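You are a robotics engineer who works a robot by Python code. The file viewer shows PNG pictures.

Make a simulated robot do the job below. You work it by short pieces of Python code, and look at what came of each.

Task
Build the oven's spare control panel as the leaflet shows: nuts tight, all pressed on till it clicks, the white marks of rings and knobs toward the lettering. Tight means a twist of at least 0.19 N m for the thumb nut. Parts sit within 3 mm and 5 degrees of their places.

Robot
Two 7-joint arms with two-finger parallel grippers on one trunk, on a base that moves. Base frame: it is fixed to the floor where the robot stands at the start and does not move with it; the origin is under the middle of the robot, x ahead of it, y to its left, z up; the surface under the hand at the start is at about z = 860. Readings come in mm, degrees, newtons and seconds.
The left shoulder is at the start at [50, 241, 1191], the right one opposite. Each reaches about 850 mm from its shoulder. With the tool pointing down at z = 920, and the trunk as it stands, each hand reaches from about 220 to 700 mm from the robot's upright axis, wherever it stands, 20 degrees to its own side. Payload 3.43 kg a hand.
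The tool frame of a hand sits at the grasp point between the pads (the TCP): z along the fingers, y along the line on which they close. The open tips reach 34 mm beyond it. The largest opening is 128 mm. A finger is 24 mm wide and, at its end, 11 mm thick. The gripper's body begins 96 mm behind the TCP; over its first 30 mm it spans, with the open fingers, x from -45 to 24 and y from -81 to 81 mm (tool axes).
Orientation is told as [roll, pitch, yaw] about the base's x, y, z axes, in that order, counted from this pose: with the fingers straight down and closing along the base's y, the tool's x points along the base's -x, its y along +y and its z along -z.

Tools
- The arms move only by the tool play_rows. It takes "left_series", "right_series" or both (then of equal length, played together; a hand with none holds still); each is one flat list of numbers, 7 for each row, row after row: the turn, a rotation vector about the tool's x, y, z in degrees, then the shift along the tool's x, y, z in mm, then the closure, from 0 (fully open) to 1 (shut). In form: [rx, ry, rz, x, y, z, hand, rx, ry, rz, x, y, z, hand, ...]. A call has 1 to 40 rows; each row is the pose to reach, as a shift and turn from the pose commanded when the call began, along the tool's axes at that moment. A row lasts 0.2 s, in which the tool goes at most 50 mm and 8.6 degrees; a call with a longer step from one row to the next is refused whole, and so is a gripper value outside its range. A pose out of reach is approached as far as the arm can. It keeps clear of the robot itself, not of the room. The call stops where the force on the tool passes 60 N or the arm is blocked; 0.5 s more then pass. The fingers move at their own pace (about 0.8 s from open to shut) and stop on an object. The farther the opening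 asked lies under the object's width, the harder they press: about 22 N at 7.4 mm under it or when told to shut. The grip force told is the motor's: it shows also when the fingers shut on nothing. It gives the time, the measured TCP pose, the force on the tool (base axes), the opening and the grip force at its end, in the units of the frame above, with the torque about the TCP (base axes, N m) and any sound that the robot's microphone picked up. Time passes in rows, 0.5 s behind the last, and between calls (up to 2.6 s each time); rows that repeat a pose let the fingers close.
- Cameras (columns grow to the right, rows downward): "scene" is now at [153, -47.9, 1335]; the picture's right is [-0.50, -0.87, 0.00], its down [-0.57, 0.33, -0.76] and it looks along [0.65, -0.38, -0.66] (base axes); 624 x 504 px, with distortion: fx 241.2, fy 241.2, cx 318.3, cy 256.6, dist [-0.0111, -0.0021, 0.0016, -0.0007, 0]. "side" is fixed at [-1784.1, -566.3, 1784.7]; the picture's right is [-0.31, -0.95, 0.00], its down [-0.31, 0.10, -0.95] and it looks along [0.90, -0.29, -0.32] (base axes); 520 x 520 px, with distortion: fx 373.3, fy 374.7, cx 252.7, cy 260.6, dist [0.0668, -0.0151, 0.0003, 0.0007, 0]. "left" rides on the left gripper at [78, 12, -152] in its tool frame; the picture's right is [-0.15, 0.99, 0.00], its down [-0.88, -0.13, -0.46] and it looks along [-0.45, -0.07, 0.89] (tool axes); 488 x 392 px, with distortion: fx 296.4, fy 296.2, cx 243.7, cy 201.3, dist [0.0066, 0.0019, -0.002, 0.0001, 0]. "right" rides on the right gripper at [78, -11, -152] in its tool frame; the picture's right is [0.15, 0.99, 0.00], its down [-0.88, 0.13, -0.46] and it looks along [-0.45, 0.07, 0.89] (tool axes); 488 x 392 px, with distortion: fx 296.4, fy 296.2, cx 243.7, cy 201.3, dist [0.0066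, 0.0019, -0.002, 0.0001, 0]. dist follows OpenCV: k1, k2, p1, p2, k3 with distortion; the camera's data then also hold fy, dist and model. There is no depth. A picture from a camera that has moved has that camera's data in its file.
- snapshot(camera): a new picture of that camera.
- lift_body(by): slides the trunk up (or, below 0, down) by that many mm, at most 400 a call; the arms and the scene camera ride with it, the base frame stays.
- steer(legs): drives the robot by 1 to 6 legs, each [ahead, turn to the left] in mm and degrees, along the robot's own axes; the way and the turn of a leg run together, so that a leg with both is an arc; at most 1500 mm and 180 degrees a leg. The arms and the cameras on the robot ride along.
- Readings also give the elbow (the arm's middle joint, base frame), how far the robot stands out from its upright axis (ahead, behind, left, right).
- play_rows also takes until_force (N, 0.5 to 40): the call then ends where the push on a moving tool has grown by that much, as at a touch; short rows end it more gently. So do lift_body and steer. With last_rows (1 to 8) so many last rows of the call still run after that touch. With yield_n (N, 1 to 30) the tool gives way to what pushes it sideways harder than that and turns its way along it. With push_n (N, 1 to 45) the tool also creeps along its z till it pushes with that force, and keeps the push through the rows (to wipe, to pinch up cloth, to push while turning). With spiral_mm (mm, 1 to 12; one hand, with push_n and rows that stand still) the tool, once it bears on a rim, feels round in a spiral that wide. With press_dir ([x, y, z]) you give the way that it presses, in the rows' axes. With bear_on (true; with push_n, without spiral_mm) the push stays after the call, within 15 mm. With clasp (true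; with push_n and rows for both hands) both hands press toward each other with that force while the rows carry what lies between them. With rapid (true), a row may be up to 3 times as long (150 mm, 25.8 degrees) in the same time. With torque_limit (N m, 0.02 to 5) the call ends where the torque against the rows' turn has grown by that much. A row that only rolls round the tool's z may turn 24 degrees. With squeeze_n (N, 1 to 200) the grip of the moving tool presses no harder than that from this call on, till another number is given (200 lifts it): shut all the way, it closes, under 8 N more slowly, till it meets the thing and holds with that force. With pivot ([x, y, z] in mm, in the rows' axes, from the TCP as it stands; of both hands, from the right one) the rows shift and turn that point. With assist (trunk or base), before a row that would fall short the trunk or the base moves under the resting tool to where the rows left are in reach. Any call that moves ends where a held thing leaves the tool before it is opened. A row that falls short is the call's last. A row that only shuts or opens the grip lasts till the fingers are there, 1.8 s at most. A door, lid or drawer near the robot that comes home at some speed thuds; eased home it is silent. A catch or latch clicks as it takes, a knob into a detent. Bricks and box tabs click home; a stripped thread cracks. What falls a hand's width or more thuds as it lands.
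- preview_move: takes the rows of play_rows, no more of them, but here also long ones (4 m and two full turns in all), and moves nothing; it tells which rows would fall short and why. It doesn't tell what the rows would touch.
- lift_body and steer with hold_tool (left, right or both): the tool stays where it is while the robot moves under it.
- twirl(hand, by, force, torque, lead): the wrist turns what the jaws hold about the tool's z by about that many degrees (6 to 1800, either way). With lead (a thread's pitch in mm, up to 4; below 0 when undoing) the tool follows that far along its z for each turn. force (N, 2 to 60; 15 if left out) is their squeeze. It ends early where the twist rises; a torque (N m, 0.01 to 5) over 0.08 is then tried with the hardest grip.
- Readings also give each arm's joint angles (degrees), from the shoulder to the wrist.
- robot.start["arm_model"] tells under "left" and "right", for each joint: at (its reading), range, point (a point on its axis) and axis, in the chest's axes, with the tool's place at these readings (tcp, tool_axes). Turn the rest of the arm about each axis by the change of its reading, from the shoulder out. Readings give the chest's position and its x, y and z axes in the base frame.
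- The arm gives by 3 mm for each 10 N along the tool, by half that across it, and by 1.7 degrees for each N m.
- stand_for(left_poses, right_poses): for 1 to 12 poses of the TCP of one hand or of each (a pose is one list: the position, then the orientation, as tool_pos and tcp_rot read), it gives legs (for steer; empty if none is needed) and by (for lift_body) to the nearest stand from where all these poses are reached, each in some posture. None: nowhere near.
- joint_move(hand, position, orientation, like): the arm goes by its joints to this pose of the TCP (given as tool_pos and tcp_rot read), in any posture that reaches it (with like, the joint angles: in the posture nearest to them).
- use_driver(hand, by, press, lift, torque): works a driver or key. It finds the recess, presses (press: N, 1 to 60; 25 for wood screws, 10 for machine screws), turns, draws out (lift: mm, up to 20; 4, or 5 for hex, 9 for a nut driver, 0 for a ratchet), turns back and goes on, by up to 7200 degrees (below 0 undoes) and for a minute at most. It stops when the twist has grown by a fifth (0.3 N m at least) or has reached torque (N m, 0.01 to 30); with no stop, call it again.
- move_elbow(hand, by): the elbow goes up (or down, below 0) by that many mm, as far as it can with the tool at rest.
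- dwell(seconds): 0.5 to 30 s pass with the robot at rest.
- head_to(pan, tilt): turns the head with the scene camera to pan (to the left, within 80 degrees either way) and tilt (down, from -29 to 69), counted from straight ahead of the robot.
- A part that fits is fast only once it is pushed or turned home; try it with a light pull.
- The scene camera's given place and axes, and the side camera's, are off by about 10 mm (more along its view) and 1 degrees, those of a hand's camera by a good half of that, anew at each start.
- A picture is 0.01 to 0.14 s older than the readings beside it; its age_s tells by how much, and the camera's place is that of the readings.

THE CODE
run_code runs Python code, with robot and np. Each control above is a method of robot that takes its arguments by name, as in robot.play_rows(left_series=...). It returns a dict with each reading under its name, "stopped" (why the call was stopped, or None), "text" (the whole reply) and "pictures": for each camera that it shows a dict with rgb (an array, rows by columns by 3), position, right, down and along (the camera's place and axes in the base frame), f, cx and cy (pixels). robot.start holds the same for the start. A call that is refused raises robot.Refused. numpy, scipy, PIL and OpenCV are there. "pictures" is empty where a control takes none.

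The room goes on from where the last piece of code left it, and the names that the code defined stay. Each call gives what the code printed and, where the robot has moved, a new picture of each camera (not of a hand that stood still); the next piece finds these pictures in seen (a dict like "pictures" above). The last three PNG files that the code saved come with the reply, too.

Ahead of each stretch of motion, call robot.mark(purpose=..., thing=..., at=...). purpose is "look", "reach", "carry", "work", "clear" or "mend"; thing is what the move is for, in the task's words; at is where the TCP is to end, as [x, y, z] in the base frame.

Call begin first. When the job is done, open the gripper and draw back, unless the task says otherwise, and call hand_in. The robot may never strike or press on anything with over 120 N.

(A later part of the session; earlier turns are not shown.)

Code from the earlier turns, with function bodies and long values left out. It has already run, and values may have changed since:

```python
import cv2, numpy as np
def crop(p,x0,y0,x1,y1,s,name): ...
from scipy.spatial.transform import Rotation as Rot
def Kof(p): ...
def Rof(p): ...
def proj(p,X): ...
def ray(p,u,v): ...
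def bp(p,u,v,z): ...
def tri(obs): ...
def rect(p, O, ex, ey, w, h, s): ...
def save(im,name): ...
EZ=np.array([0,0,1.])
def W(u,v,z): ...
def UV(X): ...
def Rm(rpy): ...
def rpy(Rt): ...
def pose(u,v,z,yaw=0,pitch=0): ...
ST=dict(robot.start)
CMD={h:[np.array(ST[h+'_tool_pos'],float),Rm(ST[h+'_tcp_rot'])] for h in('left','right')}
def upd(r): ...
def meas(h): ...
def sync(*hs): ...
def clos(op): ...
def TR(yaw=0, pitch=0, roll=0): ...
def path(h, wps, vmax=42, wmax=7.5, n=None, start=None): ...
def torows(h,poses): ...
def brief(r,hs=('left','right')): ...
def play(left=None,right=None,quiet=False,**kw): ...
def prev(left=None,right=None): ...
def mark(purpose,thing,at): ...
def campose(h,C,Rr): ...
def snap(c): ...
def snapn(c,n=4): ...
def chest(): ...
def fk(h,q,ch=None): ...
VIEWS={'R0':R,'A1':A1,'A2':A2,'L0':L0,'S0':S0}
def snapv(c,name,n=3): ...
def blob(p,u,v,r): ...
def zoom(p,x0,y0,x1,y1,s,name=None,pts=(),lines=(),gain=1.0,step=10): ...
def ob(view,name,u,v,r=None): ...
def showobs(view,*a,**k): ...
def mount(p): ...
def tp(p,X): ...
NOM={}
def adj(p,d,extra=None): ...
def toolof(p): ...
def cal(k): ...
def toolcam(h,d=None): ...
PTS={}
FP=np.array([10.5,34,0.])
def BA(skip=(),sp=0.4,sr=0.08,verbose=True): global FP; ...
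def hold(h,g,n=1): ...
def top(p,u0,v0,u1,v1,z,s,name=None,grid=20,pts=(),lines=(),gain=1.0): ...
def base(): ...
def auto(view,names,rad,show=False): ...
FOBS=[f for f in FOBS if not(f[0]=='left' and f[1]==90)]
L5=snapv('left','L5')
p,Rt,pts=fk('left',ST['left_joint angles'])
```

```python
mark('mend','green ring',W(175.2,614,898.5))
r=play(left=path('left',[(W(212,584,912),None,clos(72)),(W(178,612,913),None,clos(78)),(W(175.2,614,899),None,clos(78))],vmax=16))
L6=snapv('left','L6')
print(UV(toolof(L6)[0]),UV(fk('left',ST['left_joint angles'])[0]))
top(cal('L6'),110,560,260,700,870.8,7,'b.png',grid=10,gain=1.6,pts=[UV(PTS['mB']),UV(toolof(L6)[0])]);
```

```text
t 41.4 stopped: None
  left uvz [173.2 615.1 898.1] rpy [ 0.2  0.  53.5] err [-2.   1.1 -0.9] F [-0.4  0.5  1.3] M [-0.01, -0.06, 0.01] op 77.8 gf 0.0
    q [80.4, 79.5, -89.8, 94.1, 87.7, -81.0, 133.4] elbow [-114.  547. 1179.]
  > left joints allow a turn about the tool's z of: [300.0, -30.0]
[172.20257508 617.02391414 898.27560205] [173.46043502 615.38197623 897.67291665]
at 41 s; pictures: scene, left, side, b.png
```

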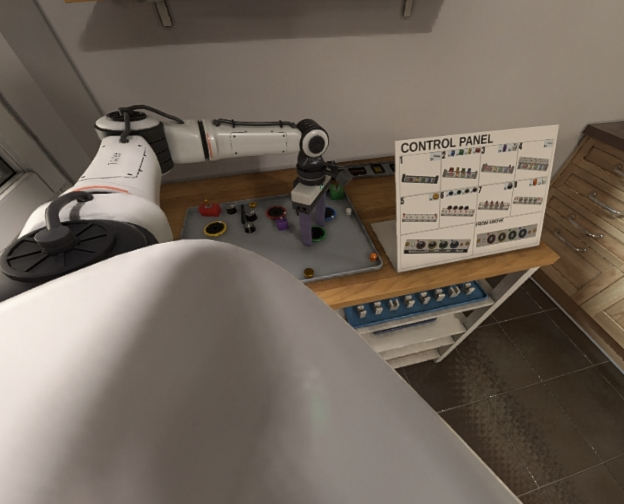

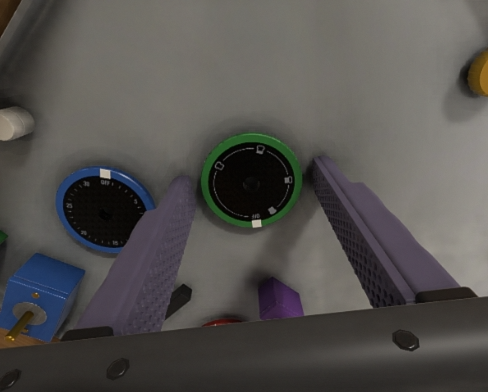

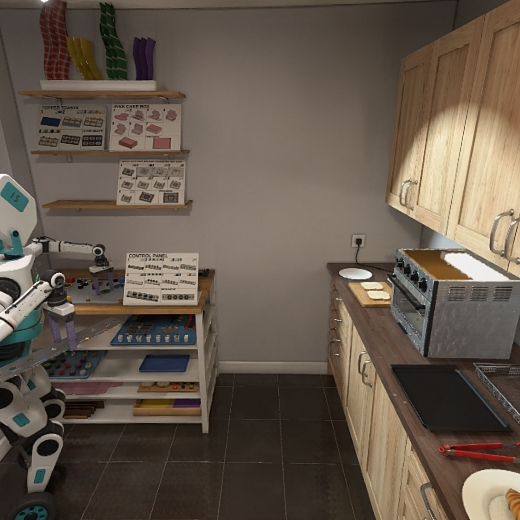

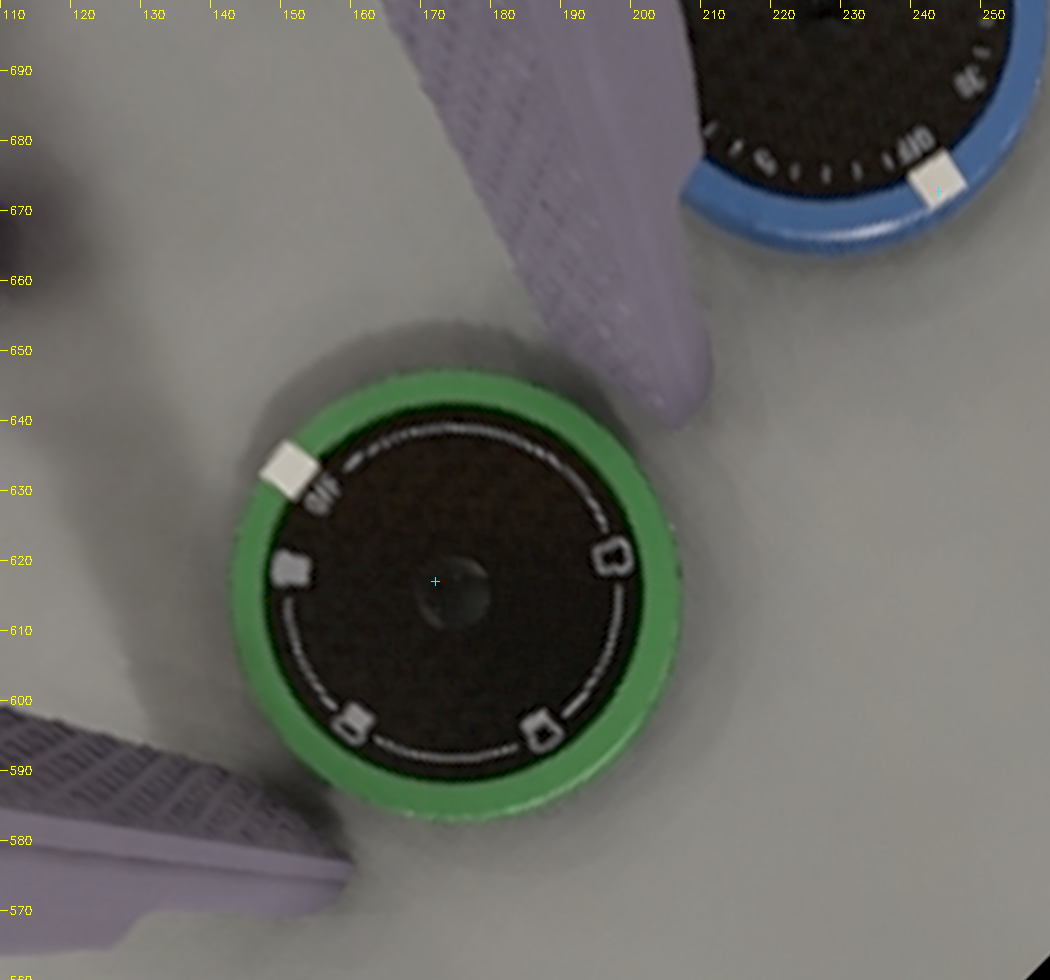

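```python
r=play(left=hold('left',1.0,1),squeeze_n=6)
L7=snapv('left','L7')
top(cal('L7'),110,560,260,700,870.8,7,'b.png',grid=10,gain=1.6,pts=[UV(PTS['mB']),UV(toolof(L7)[0])]);
```

```text
t 43.0 stopped: None
  left uvz [173.8 616.7 897.5] rpy [ 0.2 -0.1 53.5] err [-1.4  2.7 -1.5] F [0.1 0.1 1.3] M [-0.01, 0.01, 0.0] op 63.5 gf 6.3
    q [80.4, 79.3, -89.8, 94.0, 87.6, -81.1, 133.5] elbow [-115.  543. 1180.]
  > left_mean force: [-0.09, 0.02, -0.08]
  > right_mean force: [0.19, 0.03, -2.96]
  > left joints allow a turn about the tool's z of: [300.0, -30.0]
at 43 s; pictures: scene, left, side, b.png
```

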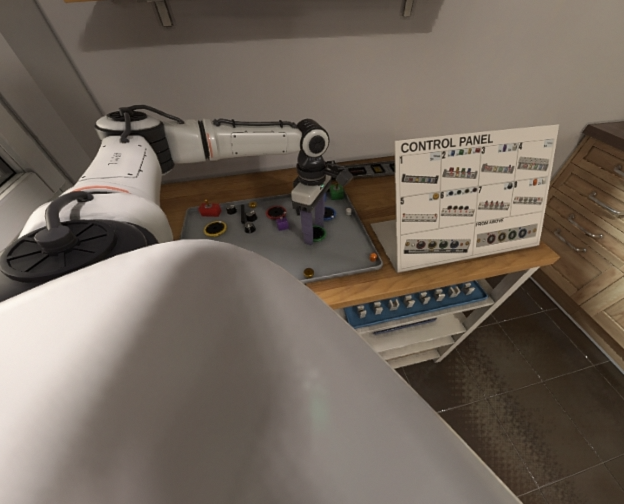

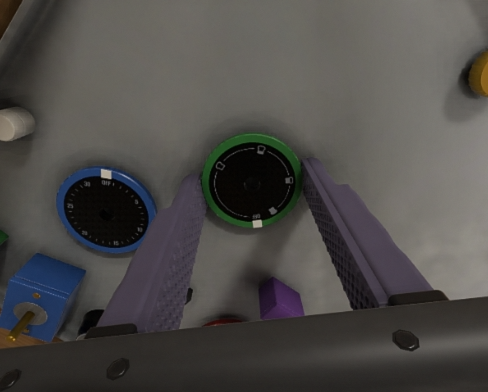

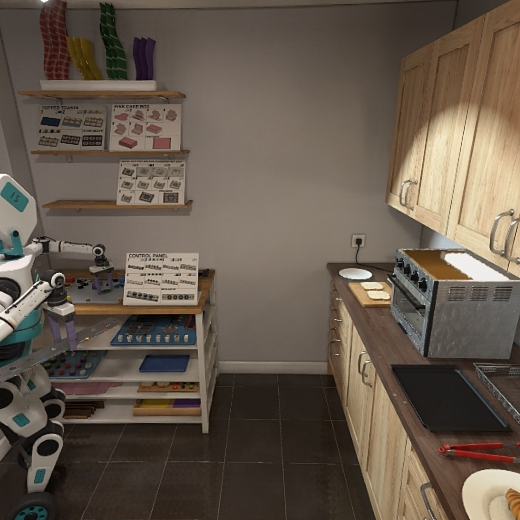

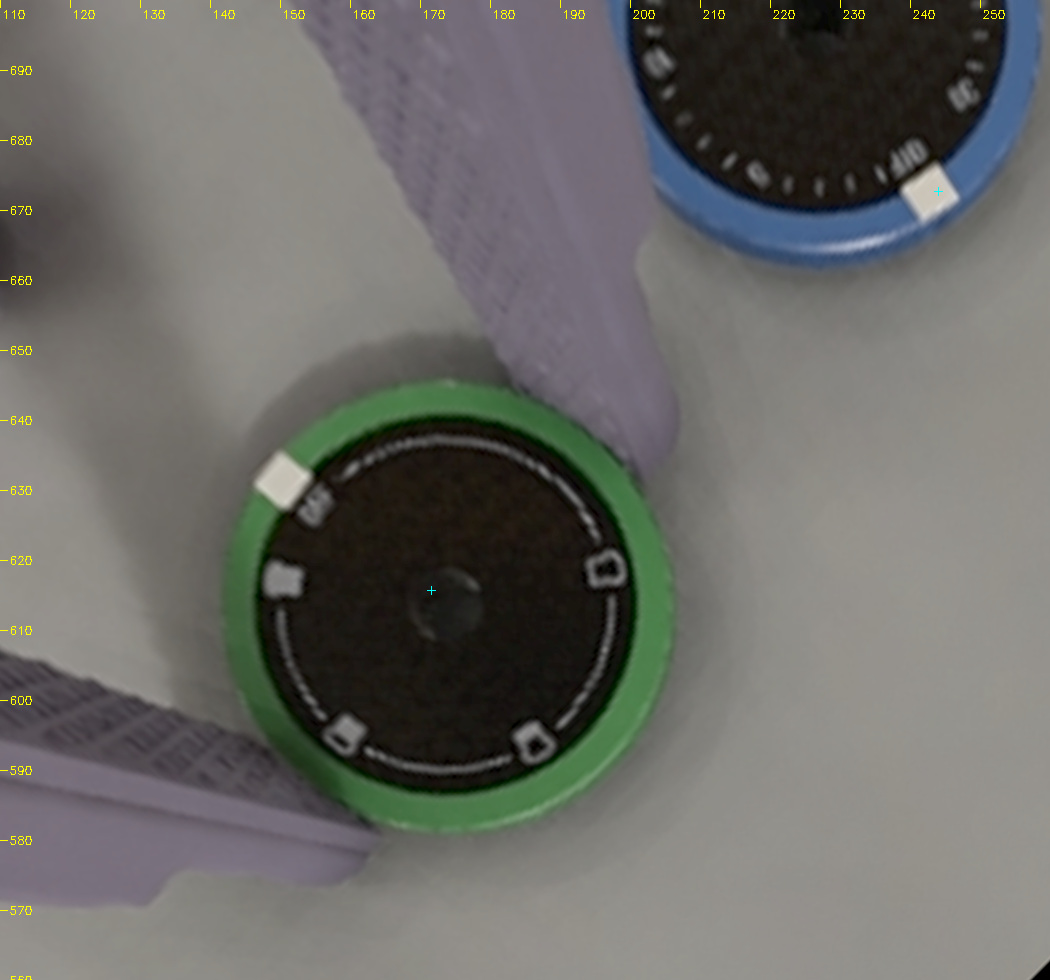

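```python
mark('carry','green ring (out of the way of the rail)',W(213,500,899))
r=play(left=path('left',[(W(176,611,914),None),(W(211,507,915),TR(0)),(W(213,500,903),None)],vmax=25),quiet=True)
r=play(left=path('left',[(W(213,500,896.5),None)],vmax=3),until_force=3)
L8=snapv('left','L8')
top(cal('L8'),110,420,320,560,870.8,6,'b.png',grid=10,gain=1.3,pts=[UV(PTS['nutA']),UV(toolof(L8)[0])]);
```

```text
t 47.2 stopped: stopped in row 4 (left hand): the force on the tool changed by as much as was asked; the commanded pose now lies on the row's line, as far along as the tool got
  left uvz [211.2 499.4 897.5] rpy [0. 0. 0.] err [0. 0. 0.] F [0.1 0.  0.5] M [0.04, 0.01, 0.0] op 63.5 gf 6.1
    q [81.5, 73.4, -91.5, 111.0, 84.3, -81.8, 103.3] elbow [ -84.  548. 1176.]
  > left joints allow a turn about the tool's z of: [270.0, -60.0]
  > stopped in row 4 (left hand): the force on the tool changed by as much as was asked; the commanded pose now lies on the row's line, as far along as the tool got
at 47 s; pictures: scene, left, side, b.png
```

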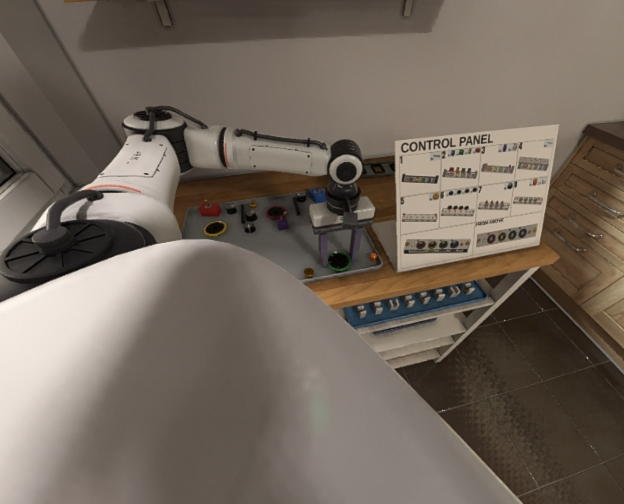

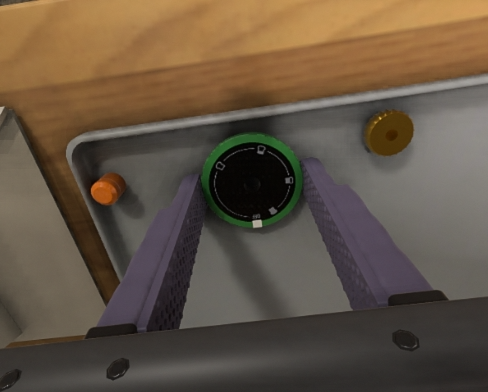

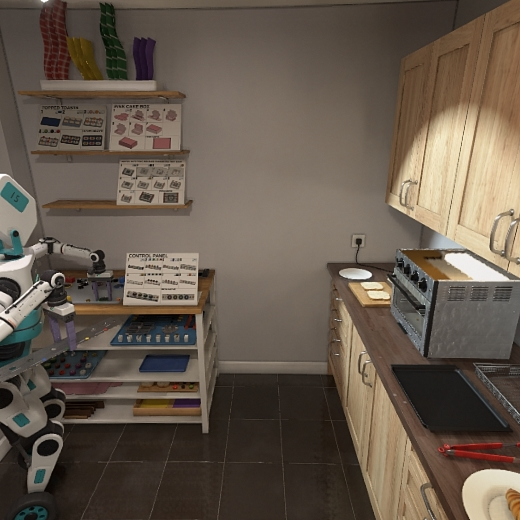

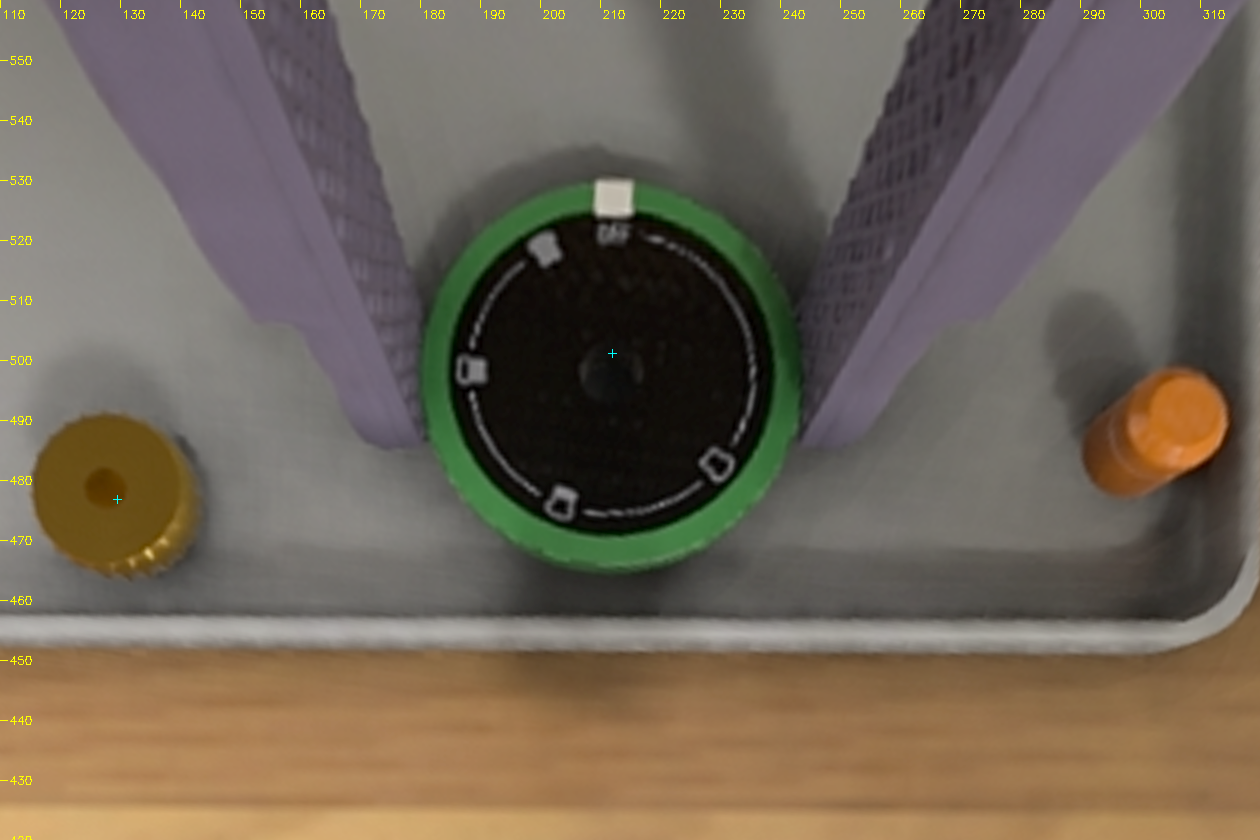

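```python
mark('clear','green ring',W(211,500,940))
r=play(left=hold('left',clos(80),1),quiet=True)
mark('reach','rail',W(215,735,1010))
r=play(left=path('left',[(W(211,503,945),None,clos(84)),(W(213,600,1005),TR(-22,4),clos(100)),(W(215,735,1010),TR(-50,12),clos(112))]))
L9=snapv('left','L9')
print(base())
```

```text
t 50.5 stopped: None
  left uvz [ 216.   736.7 1008.6] rpy [ -0.  -11.9 -50. ] err [ 1.   1.7 -1.4] F [ 0.  -0.3 -0.4] M [0.0, -0.02, -0.03] op 114.7 gf 0.0
    q [90.1, 72.5, -81.7, 70.0, 84.5, -86.2, 12.5] elbow [ -77.  552. 1194.]
  > left joints allow a turn about the tool's z of: [180.0, -160.0]
(array([1.9, 3.3]), -65.2)
at 51 s; pictures: scene, left, side
```

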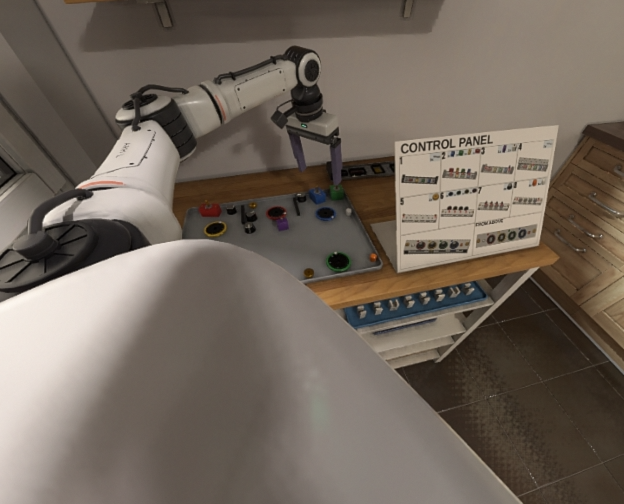

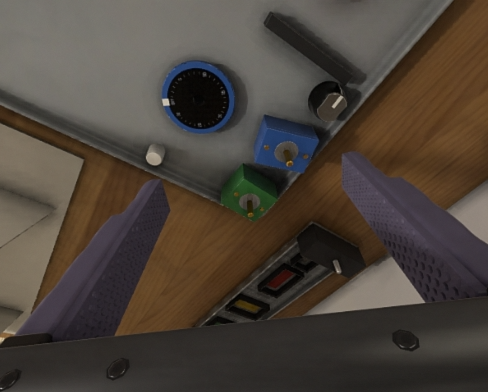

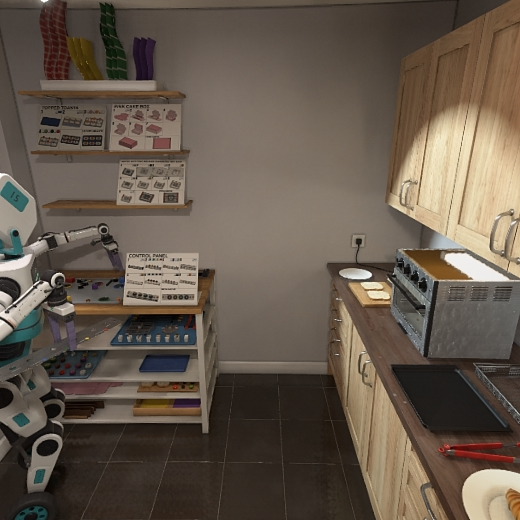

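```python
c=cal('L9')
zoom(L9,130,100,420,330,5,name='a.png',gain=1.5)
top(c,250,820,620,1040,862,4,'b.png',gain=1.7);
print([np.round(UV(bp(c,u,v,860))) for u,v in [(290,318),(330,288),(380,259),(440,218),(485,185)]])
```

```text
[array([ 498., 1009.,  860.]), array([ 395., 1009.,  860.]), array([ 306., 1024.,  860.]), array([ 210., 1029.,  860.]), array([ 150., 1029.,  860.])]
at 51 s; pictures: a.png, b.png
```

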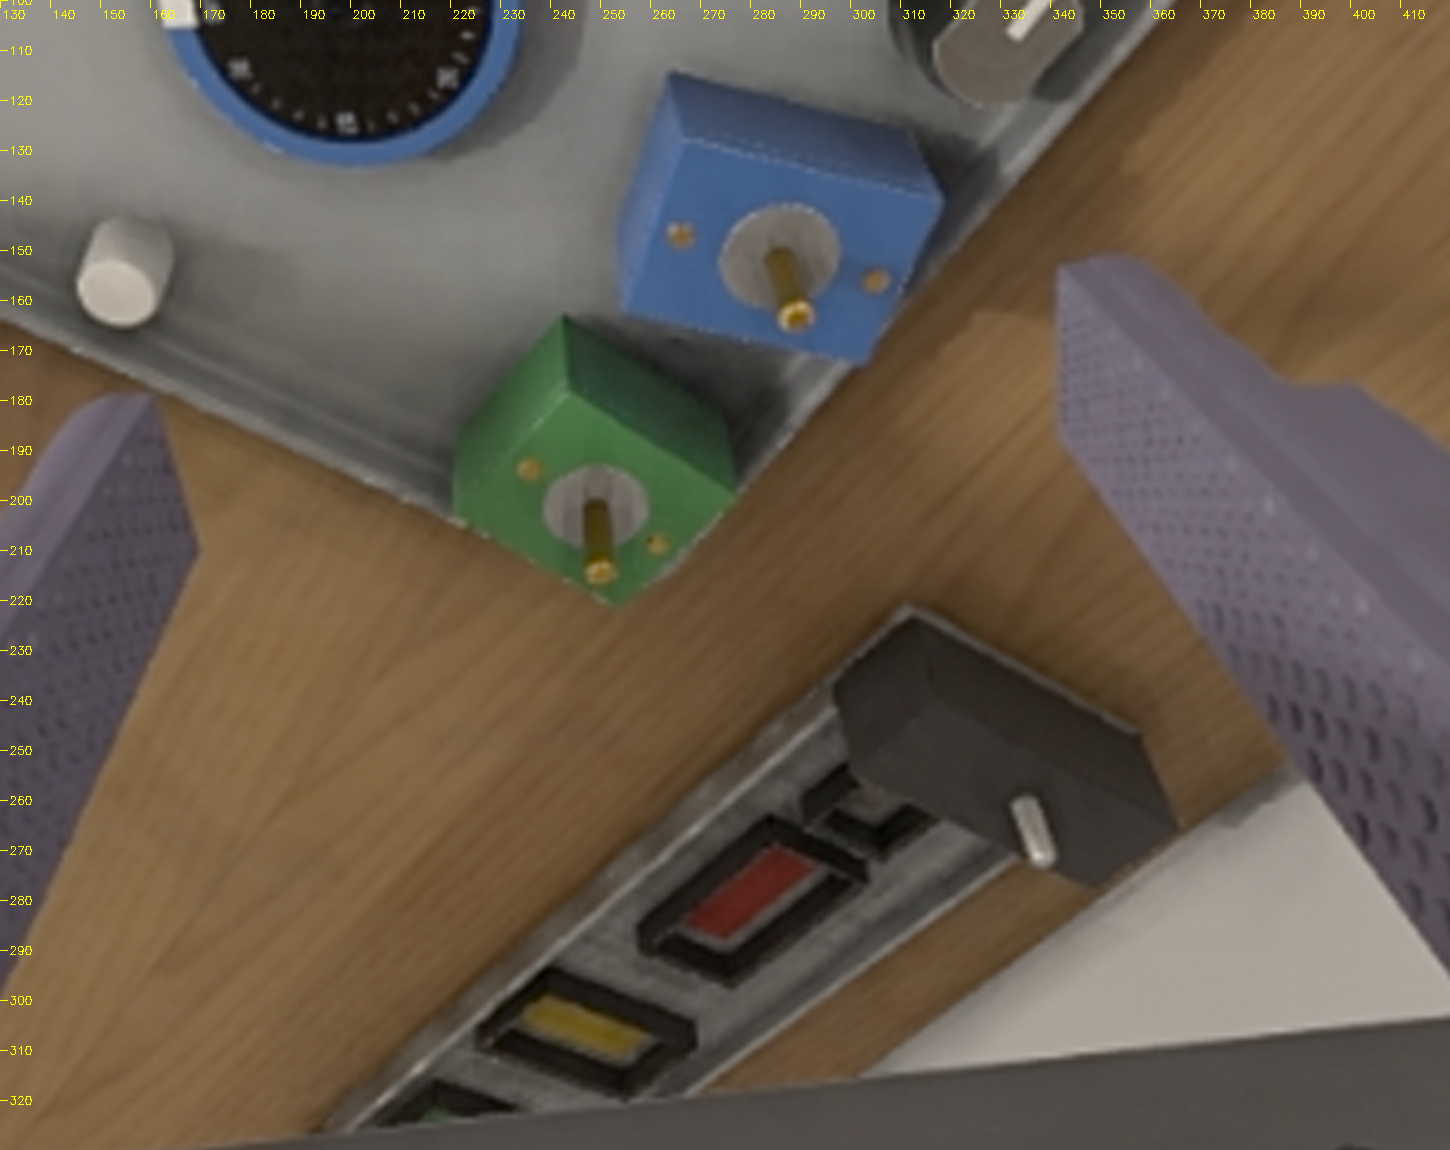

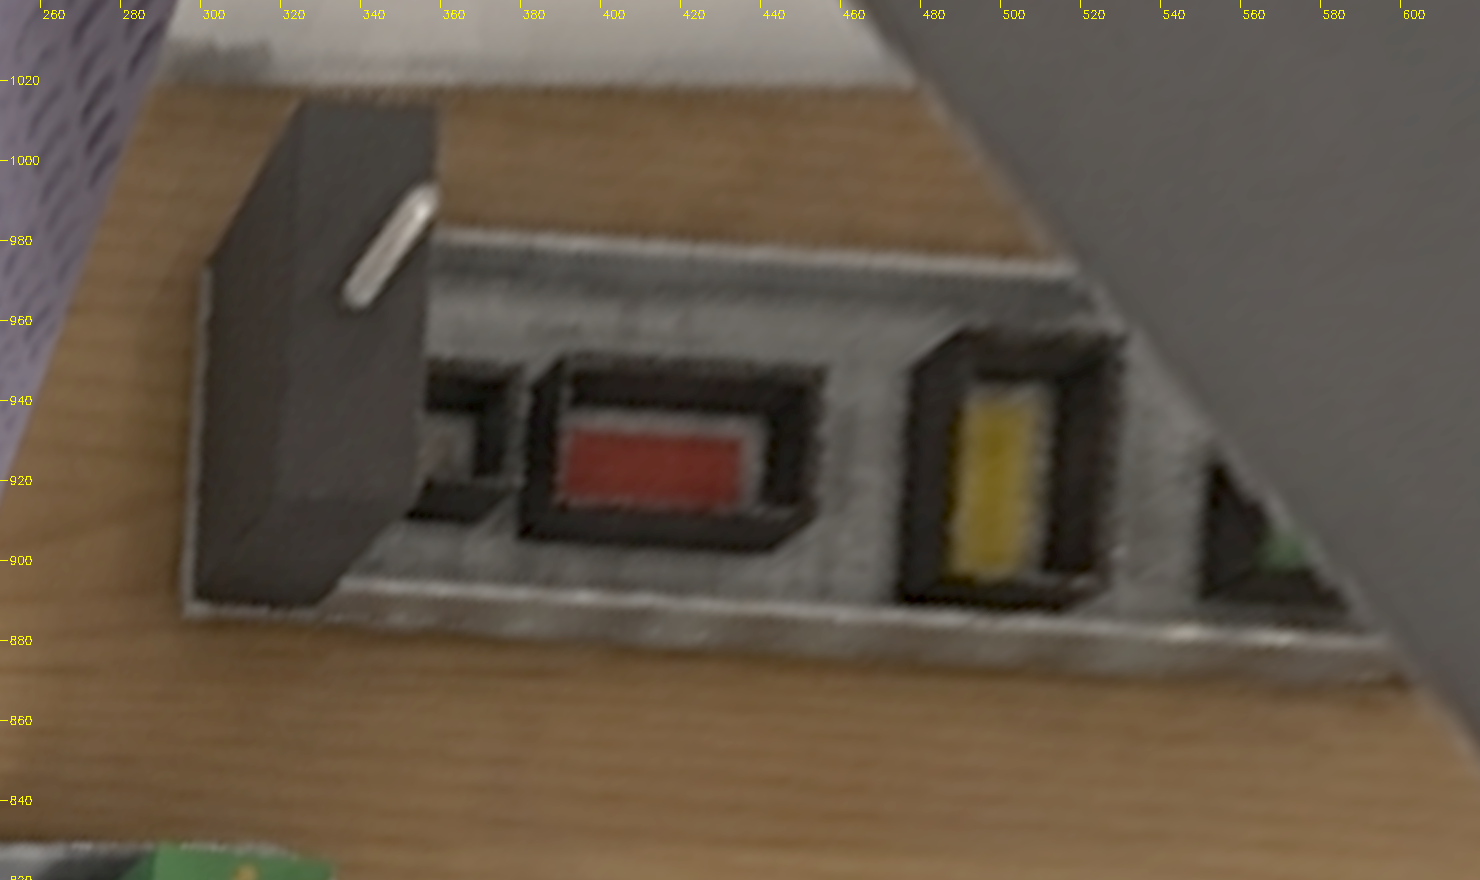

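```python
for n,u,v,r_ in [('gs1',236,193.7,2.3),('mB',165.5,102,3)]: ob('L9',n,u,v,r_)
ob('L9','wcap',153.5,158.5,7)
r=upd(robot.steer(legs=[[295,0]],hold_tool='left')); sync(); brief(r); print(base(),ST['stands out'],ST['chest position'])
```

```text
t 57.0 stopped: None
  left uvz [ 216.2  737.4 1008.9] rpy [  0.  -11.9 -49.8] err [0. 0. 0.] F [0.1 0.6 0. ] M [0.02, 0.03, -0.01] op 111.7 gf 0.2
    q [93.8, 127.9, -82.5, 118.5, 91.7, -88.5, 6.0] elbow [ -55.  524. 1183.]
  right uvz [ 656.4 -125.1 1054.9] rpy [  0.1   0.1 -31.9] err [0. 0. 0.] F [ 0.6 -0.6 -3.1] M [0.02, 0.0, 0.02] op 87.7 gf 21.7
    q [-42.7, 79.5, 71.1, 136.0, 105.4, -114.8, 7.2] elbow [ 527. -362. 1160.]
(array([266.2, 122.8]), -65.2) [303.0, 280.0, 651.0, 614.0] [28.3, -294.8, 1193.6]
at 57 s; pictures: scene, right, left, side
```

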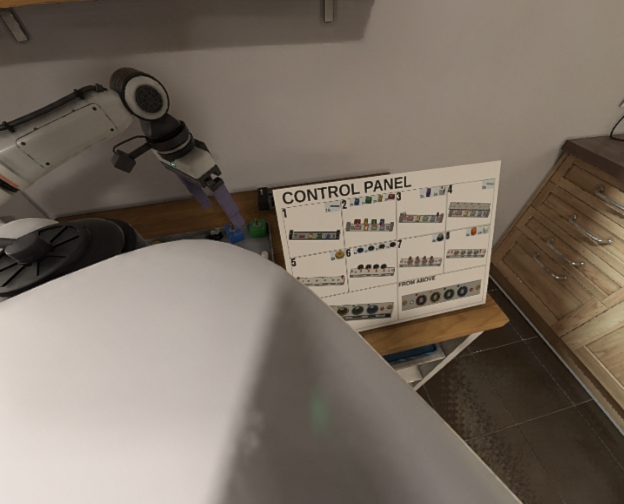

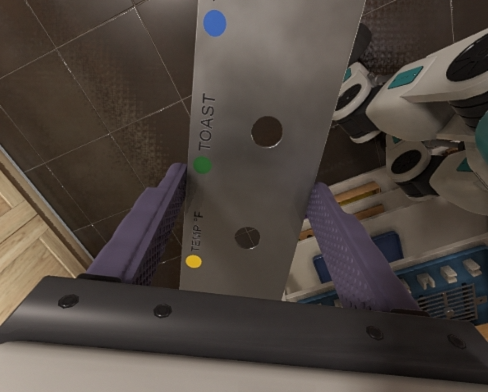

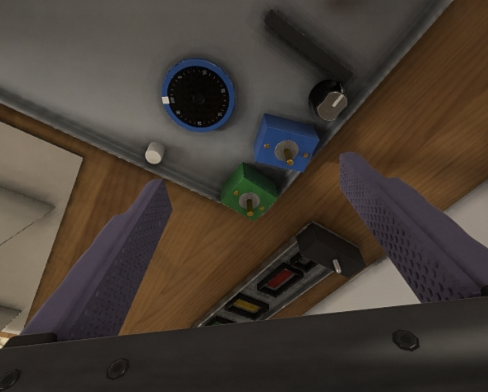

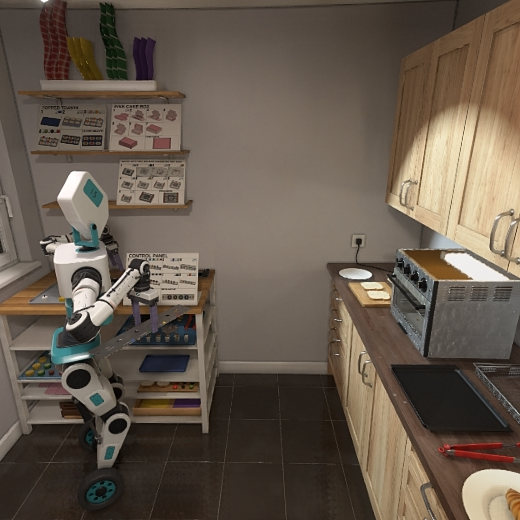

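```python
Rr_=TR(-93.2,25)
pp=path('left',[(W(340,850,990),TR(-75,20),clos(112)),(W(500,917,955),Rr_,clos(110))])
q=prev(left=pp+path('left',[(W(521,920,897),Rr_)],start=pp[-1][:2]))
if 'every row' in q['text']:
    mark('reach','rail',W(521,920,897))
    r=play(left=pp)
    L10=snapv('left','L10')
    zoom(L10,60,0,440,330,3.5,name='a.png',gain=1.5,step=20)
    top(cal('L10'),420,820,800,1030,862,3.8,'b.png',gain=1.7);
```

```text
13 rows: every row is in reach
t 59.8 stopped: None
  left uvz [499.  920.1 953.4] rpy [  0.2 -24.8 -93.3] err [-1.   3.1 -1.6] F [ 0.2 -0.3 -0.8] M [-0.02, -0.01, 0.0] op 111.7 gf 0.1
    q [86.1, 64.5, -89.6, 36.4, 112.8, -73.5, -60.1] elbow [ 233.  673. 1182.]
  > left joints allow a turn about the tool's z of: [110.0, -230.0]
at 60 s; pictures: scene, left, side, a.png, b.png
```

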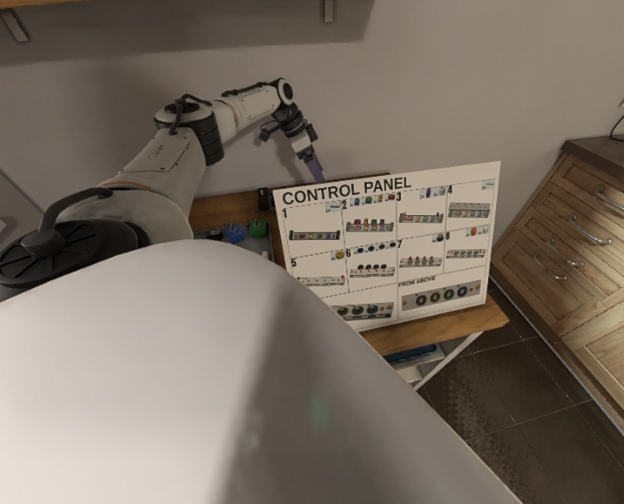

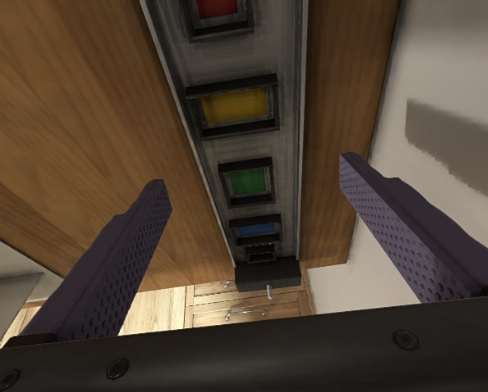

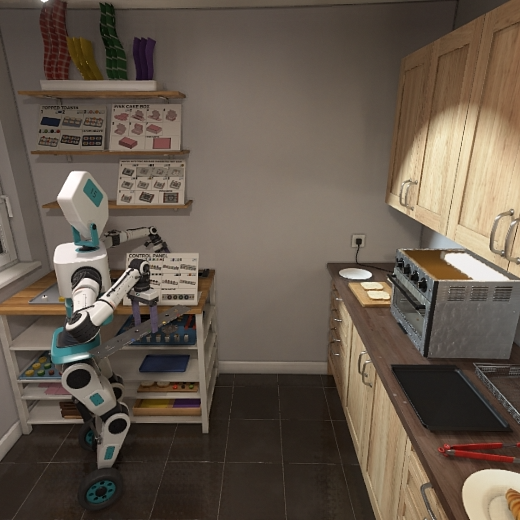

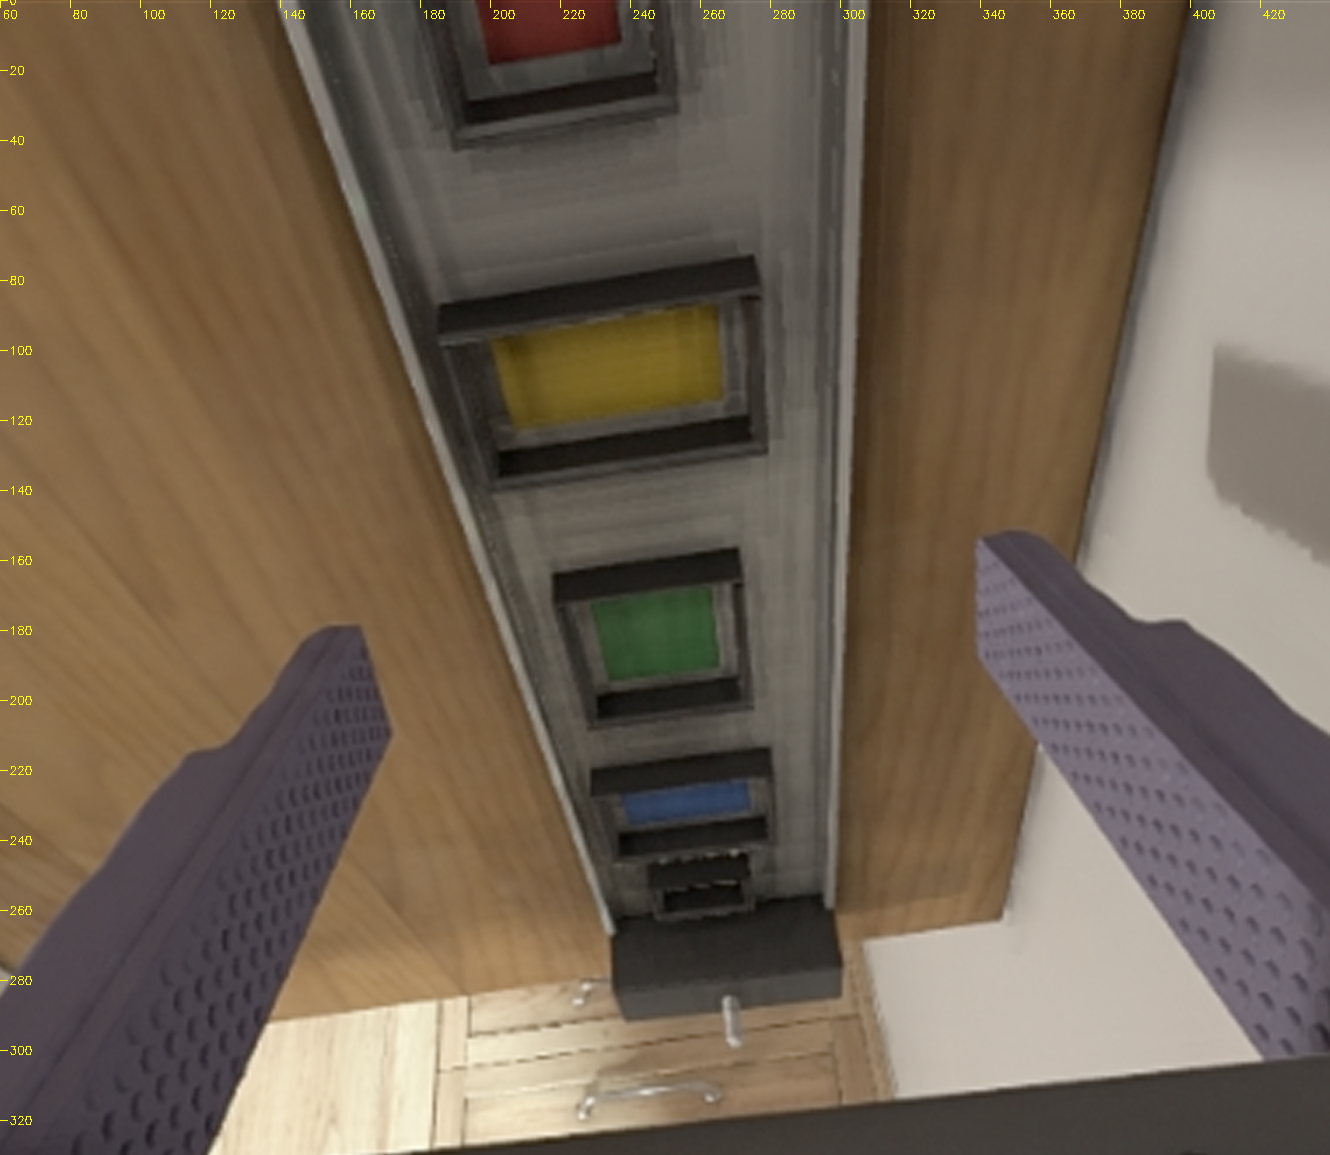

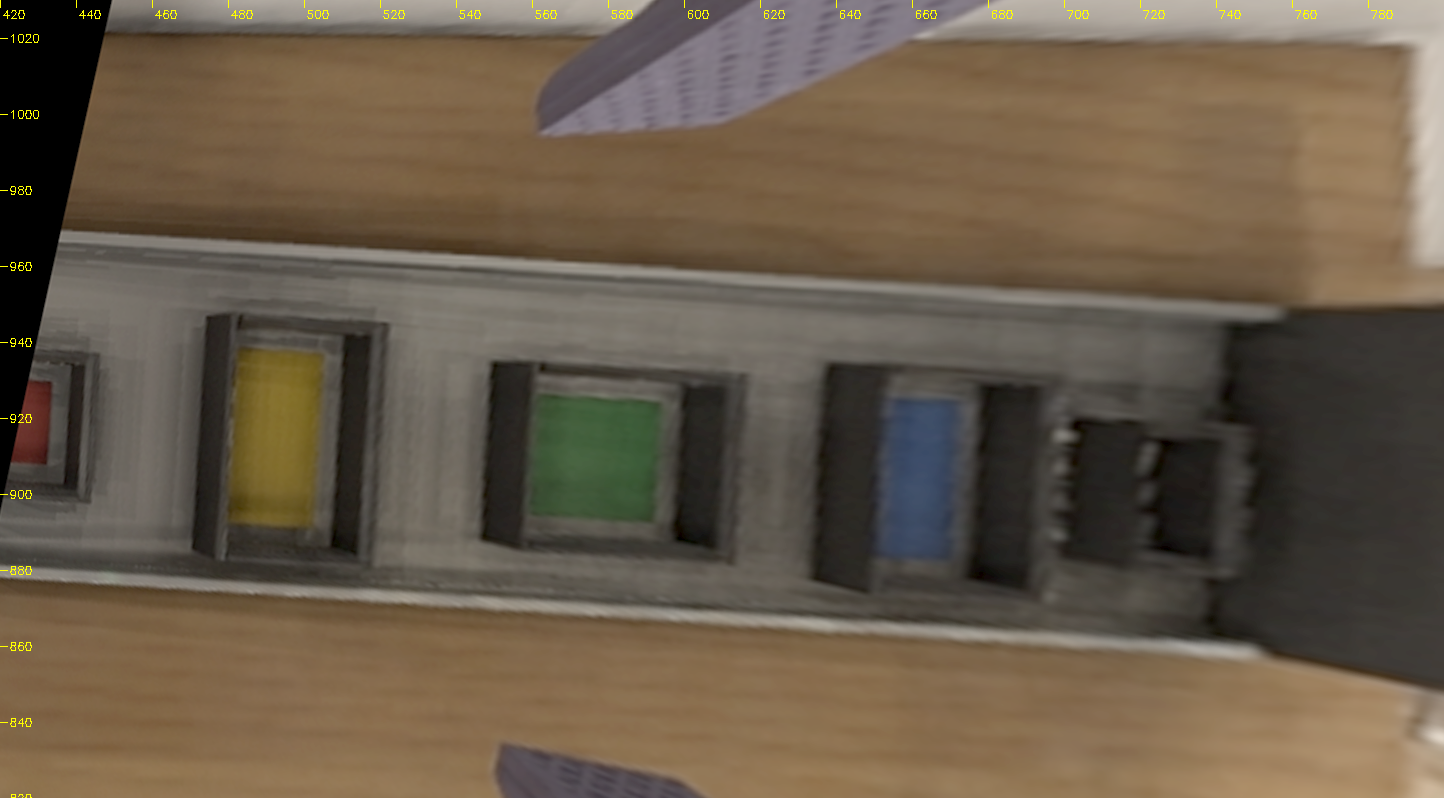

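```python
Rr_=TR(-93.45,25)
tip=W(536.5,918.0,866.9); pg=tip-Rr_[:,2]*34
r=play(left=path('left',[(pg+W(-3,0,20),Rr_,clos(106)),(pg+EZ*6,None)],vmax=25),quiet=True)
r=play(left=path('left',[(pg,None)],vmax=3),until_force=4)
r=play(left=hold('left',1.0,1),squeeze_n=200)
L11=snapv('left','L11')
if 80<ST['left_opening']<95:
    mark('carry','rail',CMD['left'][0]+EZ*15)
    r=play(left=path('left',[(CMD['left'][0]+EZ*15,None)],vmax=5),until_force=14)
    L12=snapv('left','L12')
    save(np.hstack([zoom(L11,130,0,370,330,3,gain=1.5,step=20),zoom(L12,130,0,370,330,3,gain=1.5,step=20)]),'a.png')
```

```text
t 61.9 stopped: None
  left uvz [523.5 918.5 899. ] rpy [  0.1 -25.3 -93.4] err [ 1.4 -0.3  1.3] F [ 0.7 -0.4 -0.2] M [0.01, 0.02, 0.01] op 106.7 gf 0.1
    q [78.0, 56.2, -86.3, 24.8, 116.2, -69.7, -66.0] elbow [ 278.  666. 1156.]
  > left joints allow a turn about the tool's z of: [100.0, -240.0]
t 63.1 stopped: None
  left uvz [522.8 918.3 898.6] rpy [ -0.3 -25.3 -93.3] err [ 0.6 -0.6  0.9] F [-1.5 -5.7  1.3] M [-0.33, -0.39, -0.05] op 88.2 gf 21.7
    q [77.8, 55.9, -86.1, 24.0, 116.4, -70.1, -66.5] elbow [ 277.  667. 1154.]
  > left_mean force: [-1.68, 0.3, 0.26]
  > right_mean force: [0.07, -0.04, -2.76]
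  > left joints allow a turn about the tool's z of: [100.0, -240.0]
t 64.5 stopped: stopped in row 4 (left hand): the force on the tool changed by as much as was asked; the commanded pose now lies on the row's line, as far along as the tool got
  left uvz [522.2 920.6 901.1] rpy [ -0.1 -24.6 -93.4] err [0. 0. 0.] F [ -0.1  -0.3 -14.4] M [0.17, -0.11, -0.05] op 88.1 gf 21.2
    q [78.6, 56.9, -86.2, 26.2, 114.9, -70.2, -64.9] elbow [ 274.  667. 1160.]
  > left joints allow a turn about the tool's z of: [100.0, -240.0]
  > stopped in row 4 (left hand): the force on the tool changed by as much as was asked; the commanded pose now lies on the row's line, as far along as the tool got
at 65 s; pictures: scene, left, side, a.png
```

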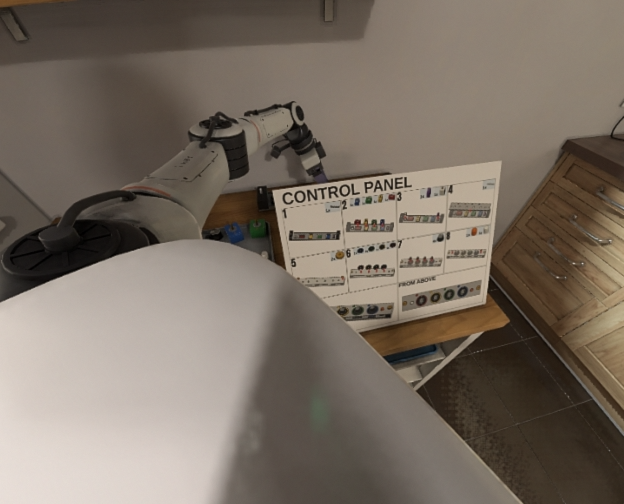

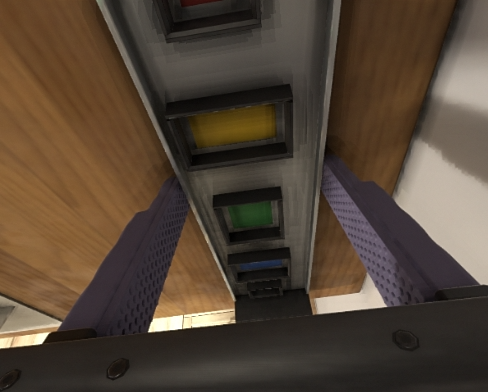

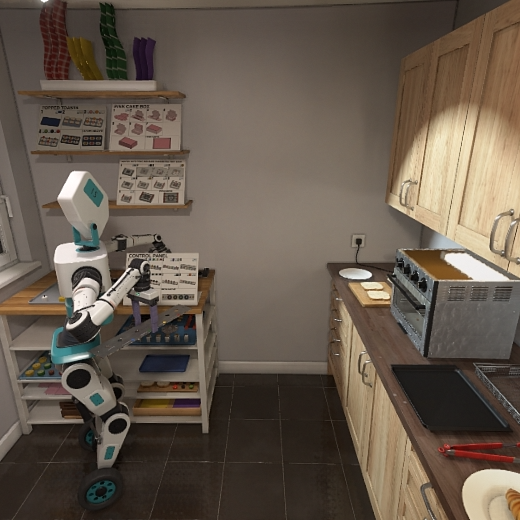

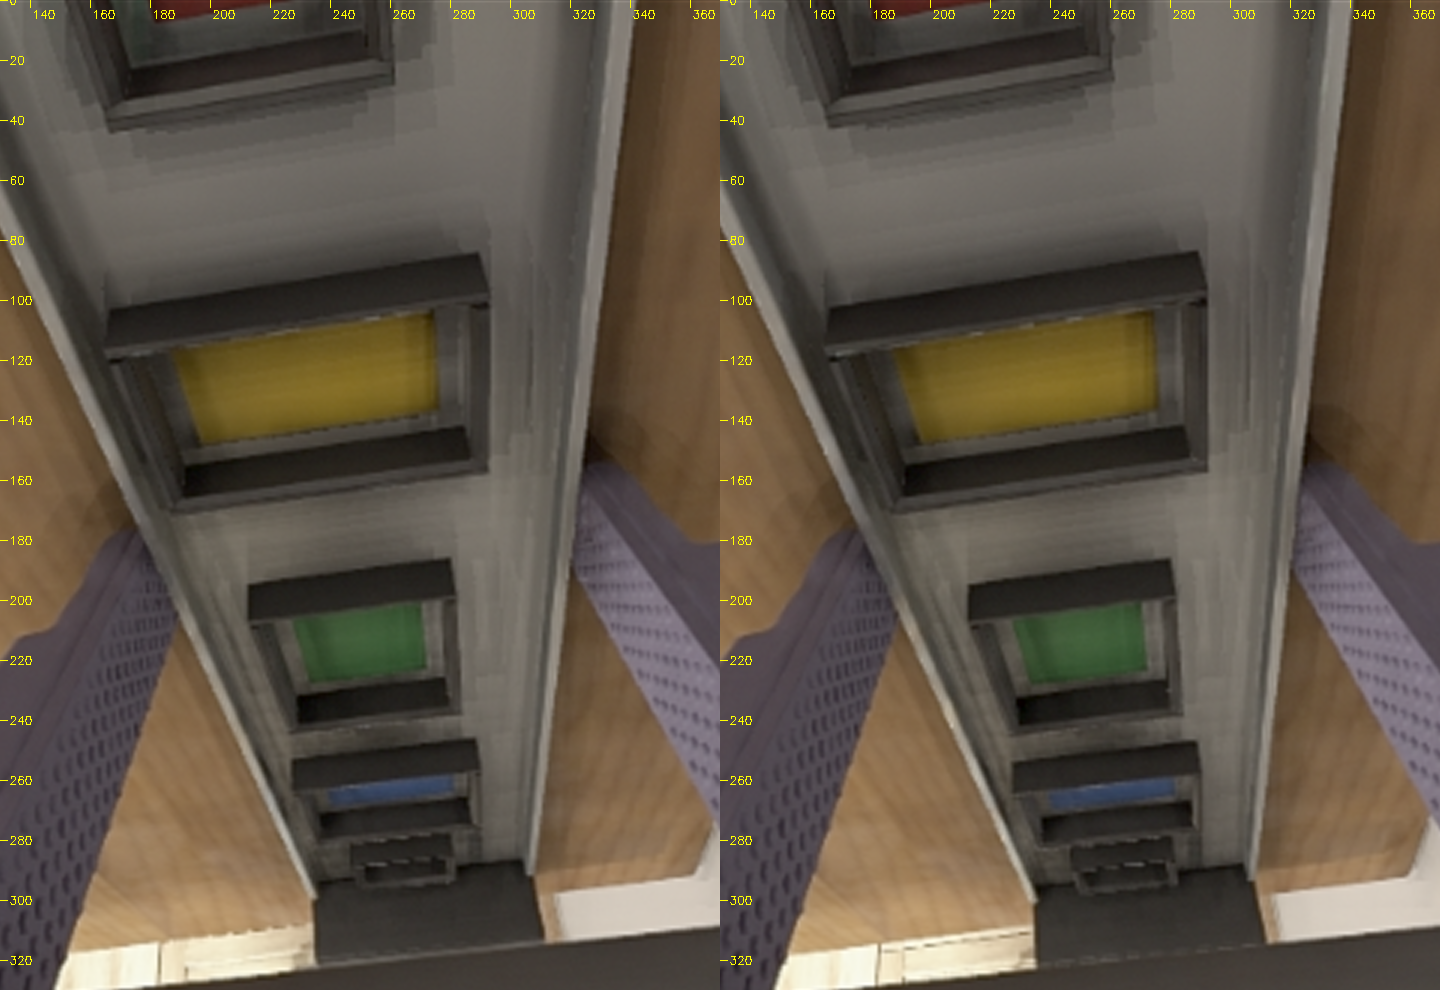

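```python
def shift(a,b,x0,y0,x1,y1):
    A=cv2.cvtColor(a['rgb'],cv2.COLOR_RGB2GRAY).astype(np.float32); B=cv2.cvtColor(b['rgb'],cv2.COLOR_RGB2GRAY).astype(np.float32)
    Mx=np.array([[1,0,x0],[0,1,y0]],np.float32)
    try: cc,Mx=cv2.findTransformECC(A[y0:y1,x0:x1],B,Mx,cv2.MOTION_TRANSLATION,(3,100,1e-5),None,1)
    except Exception as e: return None
    return np.round(Mx[:,2]-[x0,y0],2),round(cc,3)
print('yellow',shift(L11,L12,170,90,290,165),'green',shift(L11,L12,215,185,285,245),'far',shift(L11,L12,240,270,305,310),'wall corner',shift(L11,L12,335,265,375,305),'left edge',shift(L11,L12,0,235,55,300))
r=play(left=path('left',[(CMD['left'][0]+EZ*12,None)],vmax=4),until_force=5)
L13=snapv('left','L13')
print('yellow',shift(L11,L13,170,90,290,165),'green',shift(L11,L13,215,185,285,245),'far',shift(L11,L13,240,270,305,310))
```

```text
yellow (array([-0.24, -0.44]), 0.991) green (array([0.16, 0.31]), 0.988) far (array([0.36, 1.37]), 0.951) wall corner (array([-1.11,  0.05]), 0.985) left edge (array([-0.1 ,  0.04]), 0.975)
t 66.5 stopped: None
  left uvz [523.6 918.6 913.8] rpy [  0.1 -24.6 -93.7] err [ 1.4 -2.1  0.7] F [  1.1  -0.6 -14.7] M [0.08, -0.04, -0.03] op 88.1 gf 22.3
    q [80.2, 58.2, -86.2, 28.5, 113.6, -71.0, -63.4] elbow [ 267.  667. 1162.]
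  > left joints allow a turn about the tool's z of: [110.0, -240.0]
yellow (array([-0.22, -0.5 ]), 0.991) green (array([0.13, 0.3 ]), 0.988) far (array([0.36, 1.35]), 0.95)
at 67 s; pictures: scene, left, side
```

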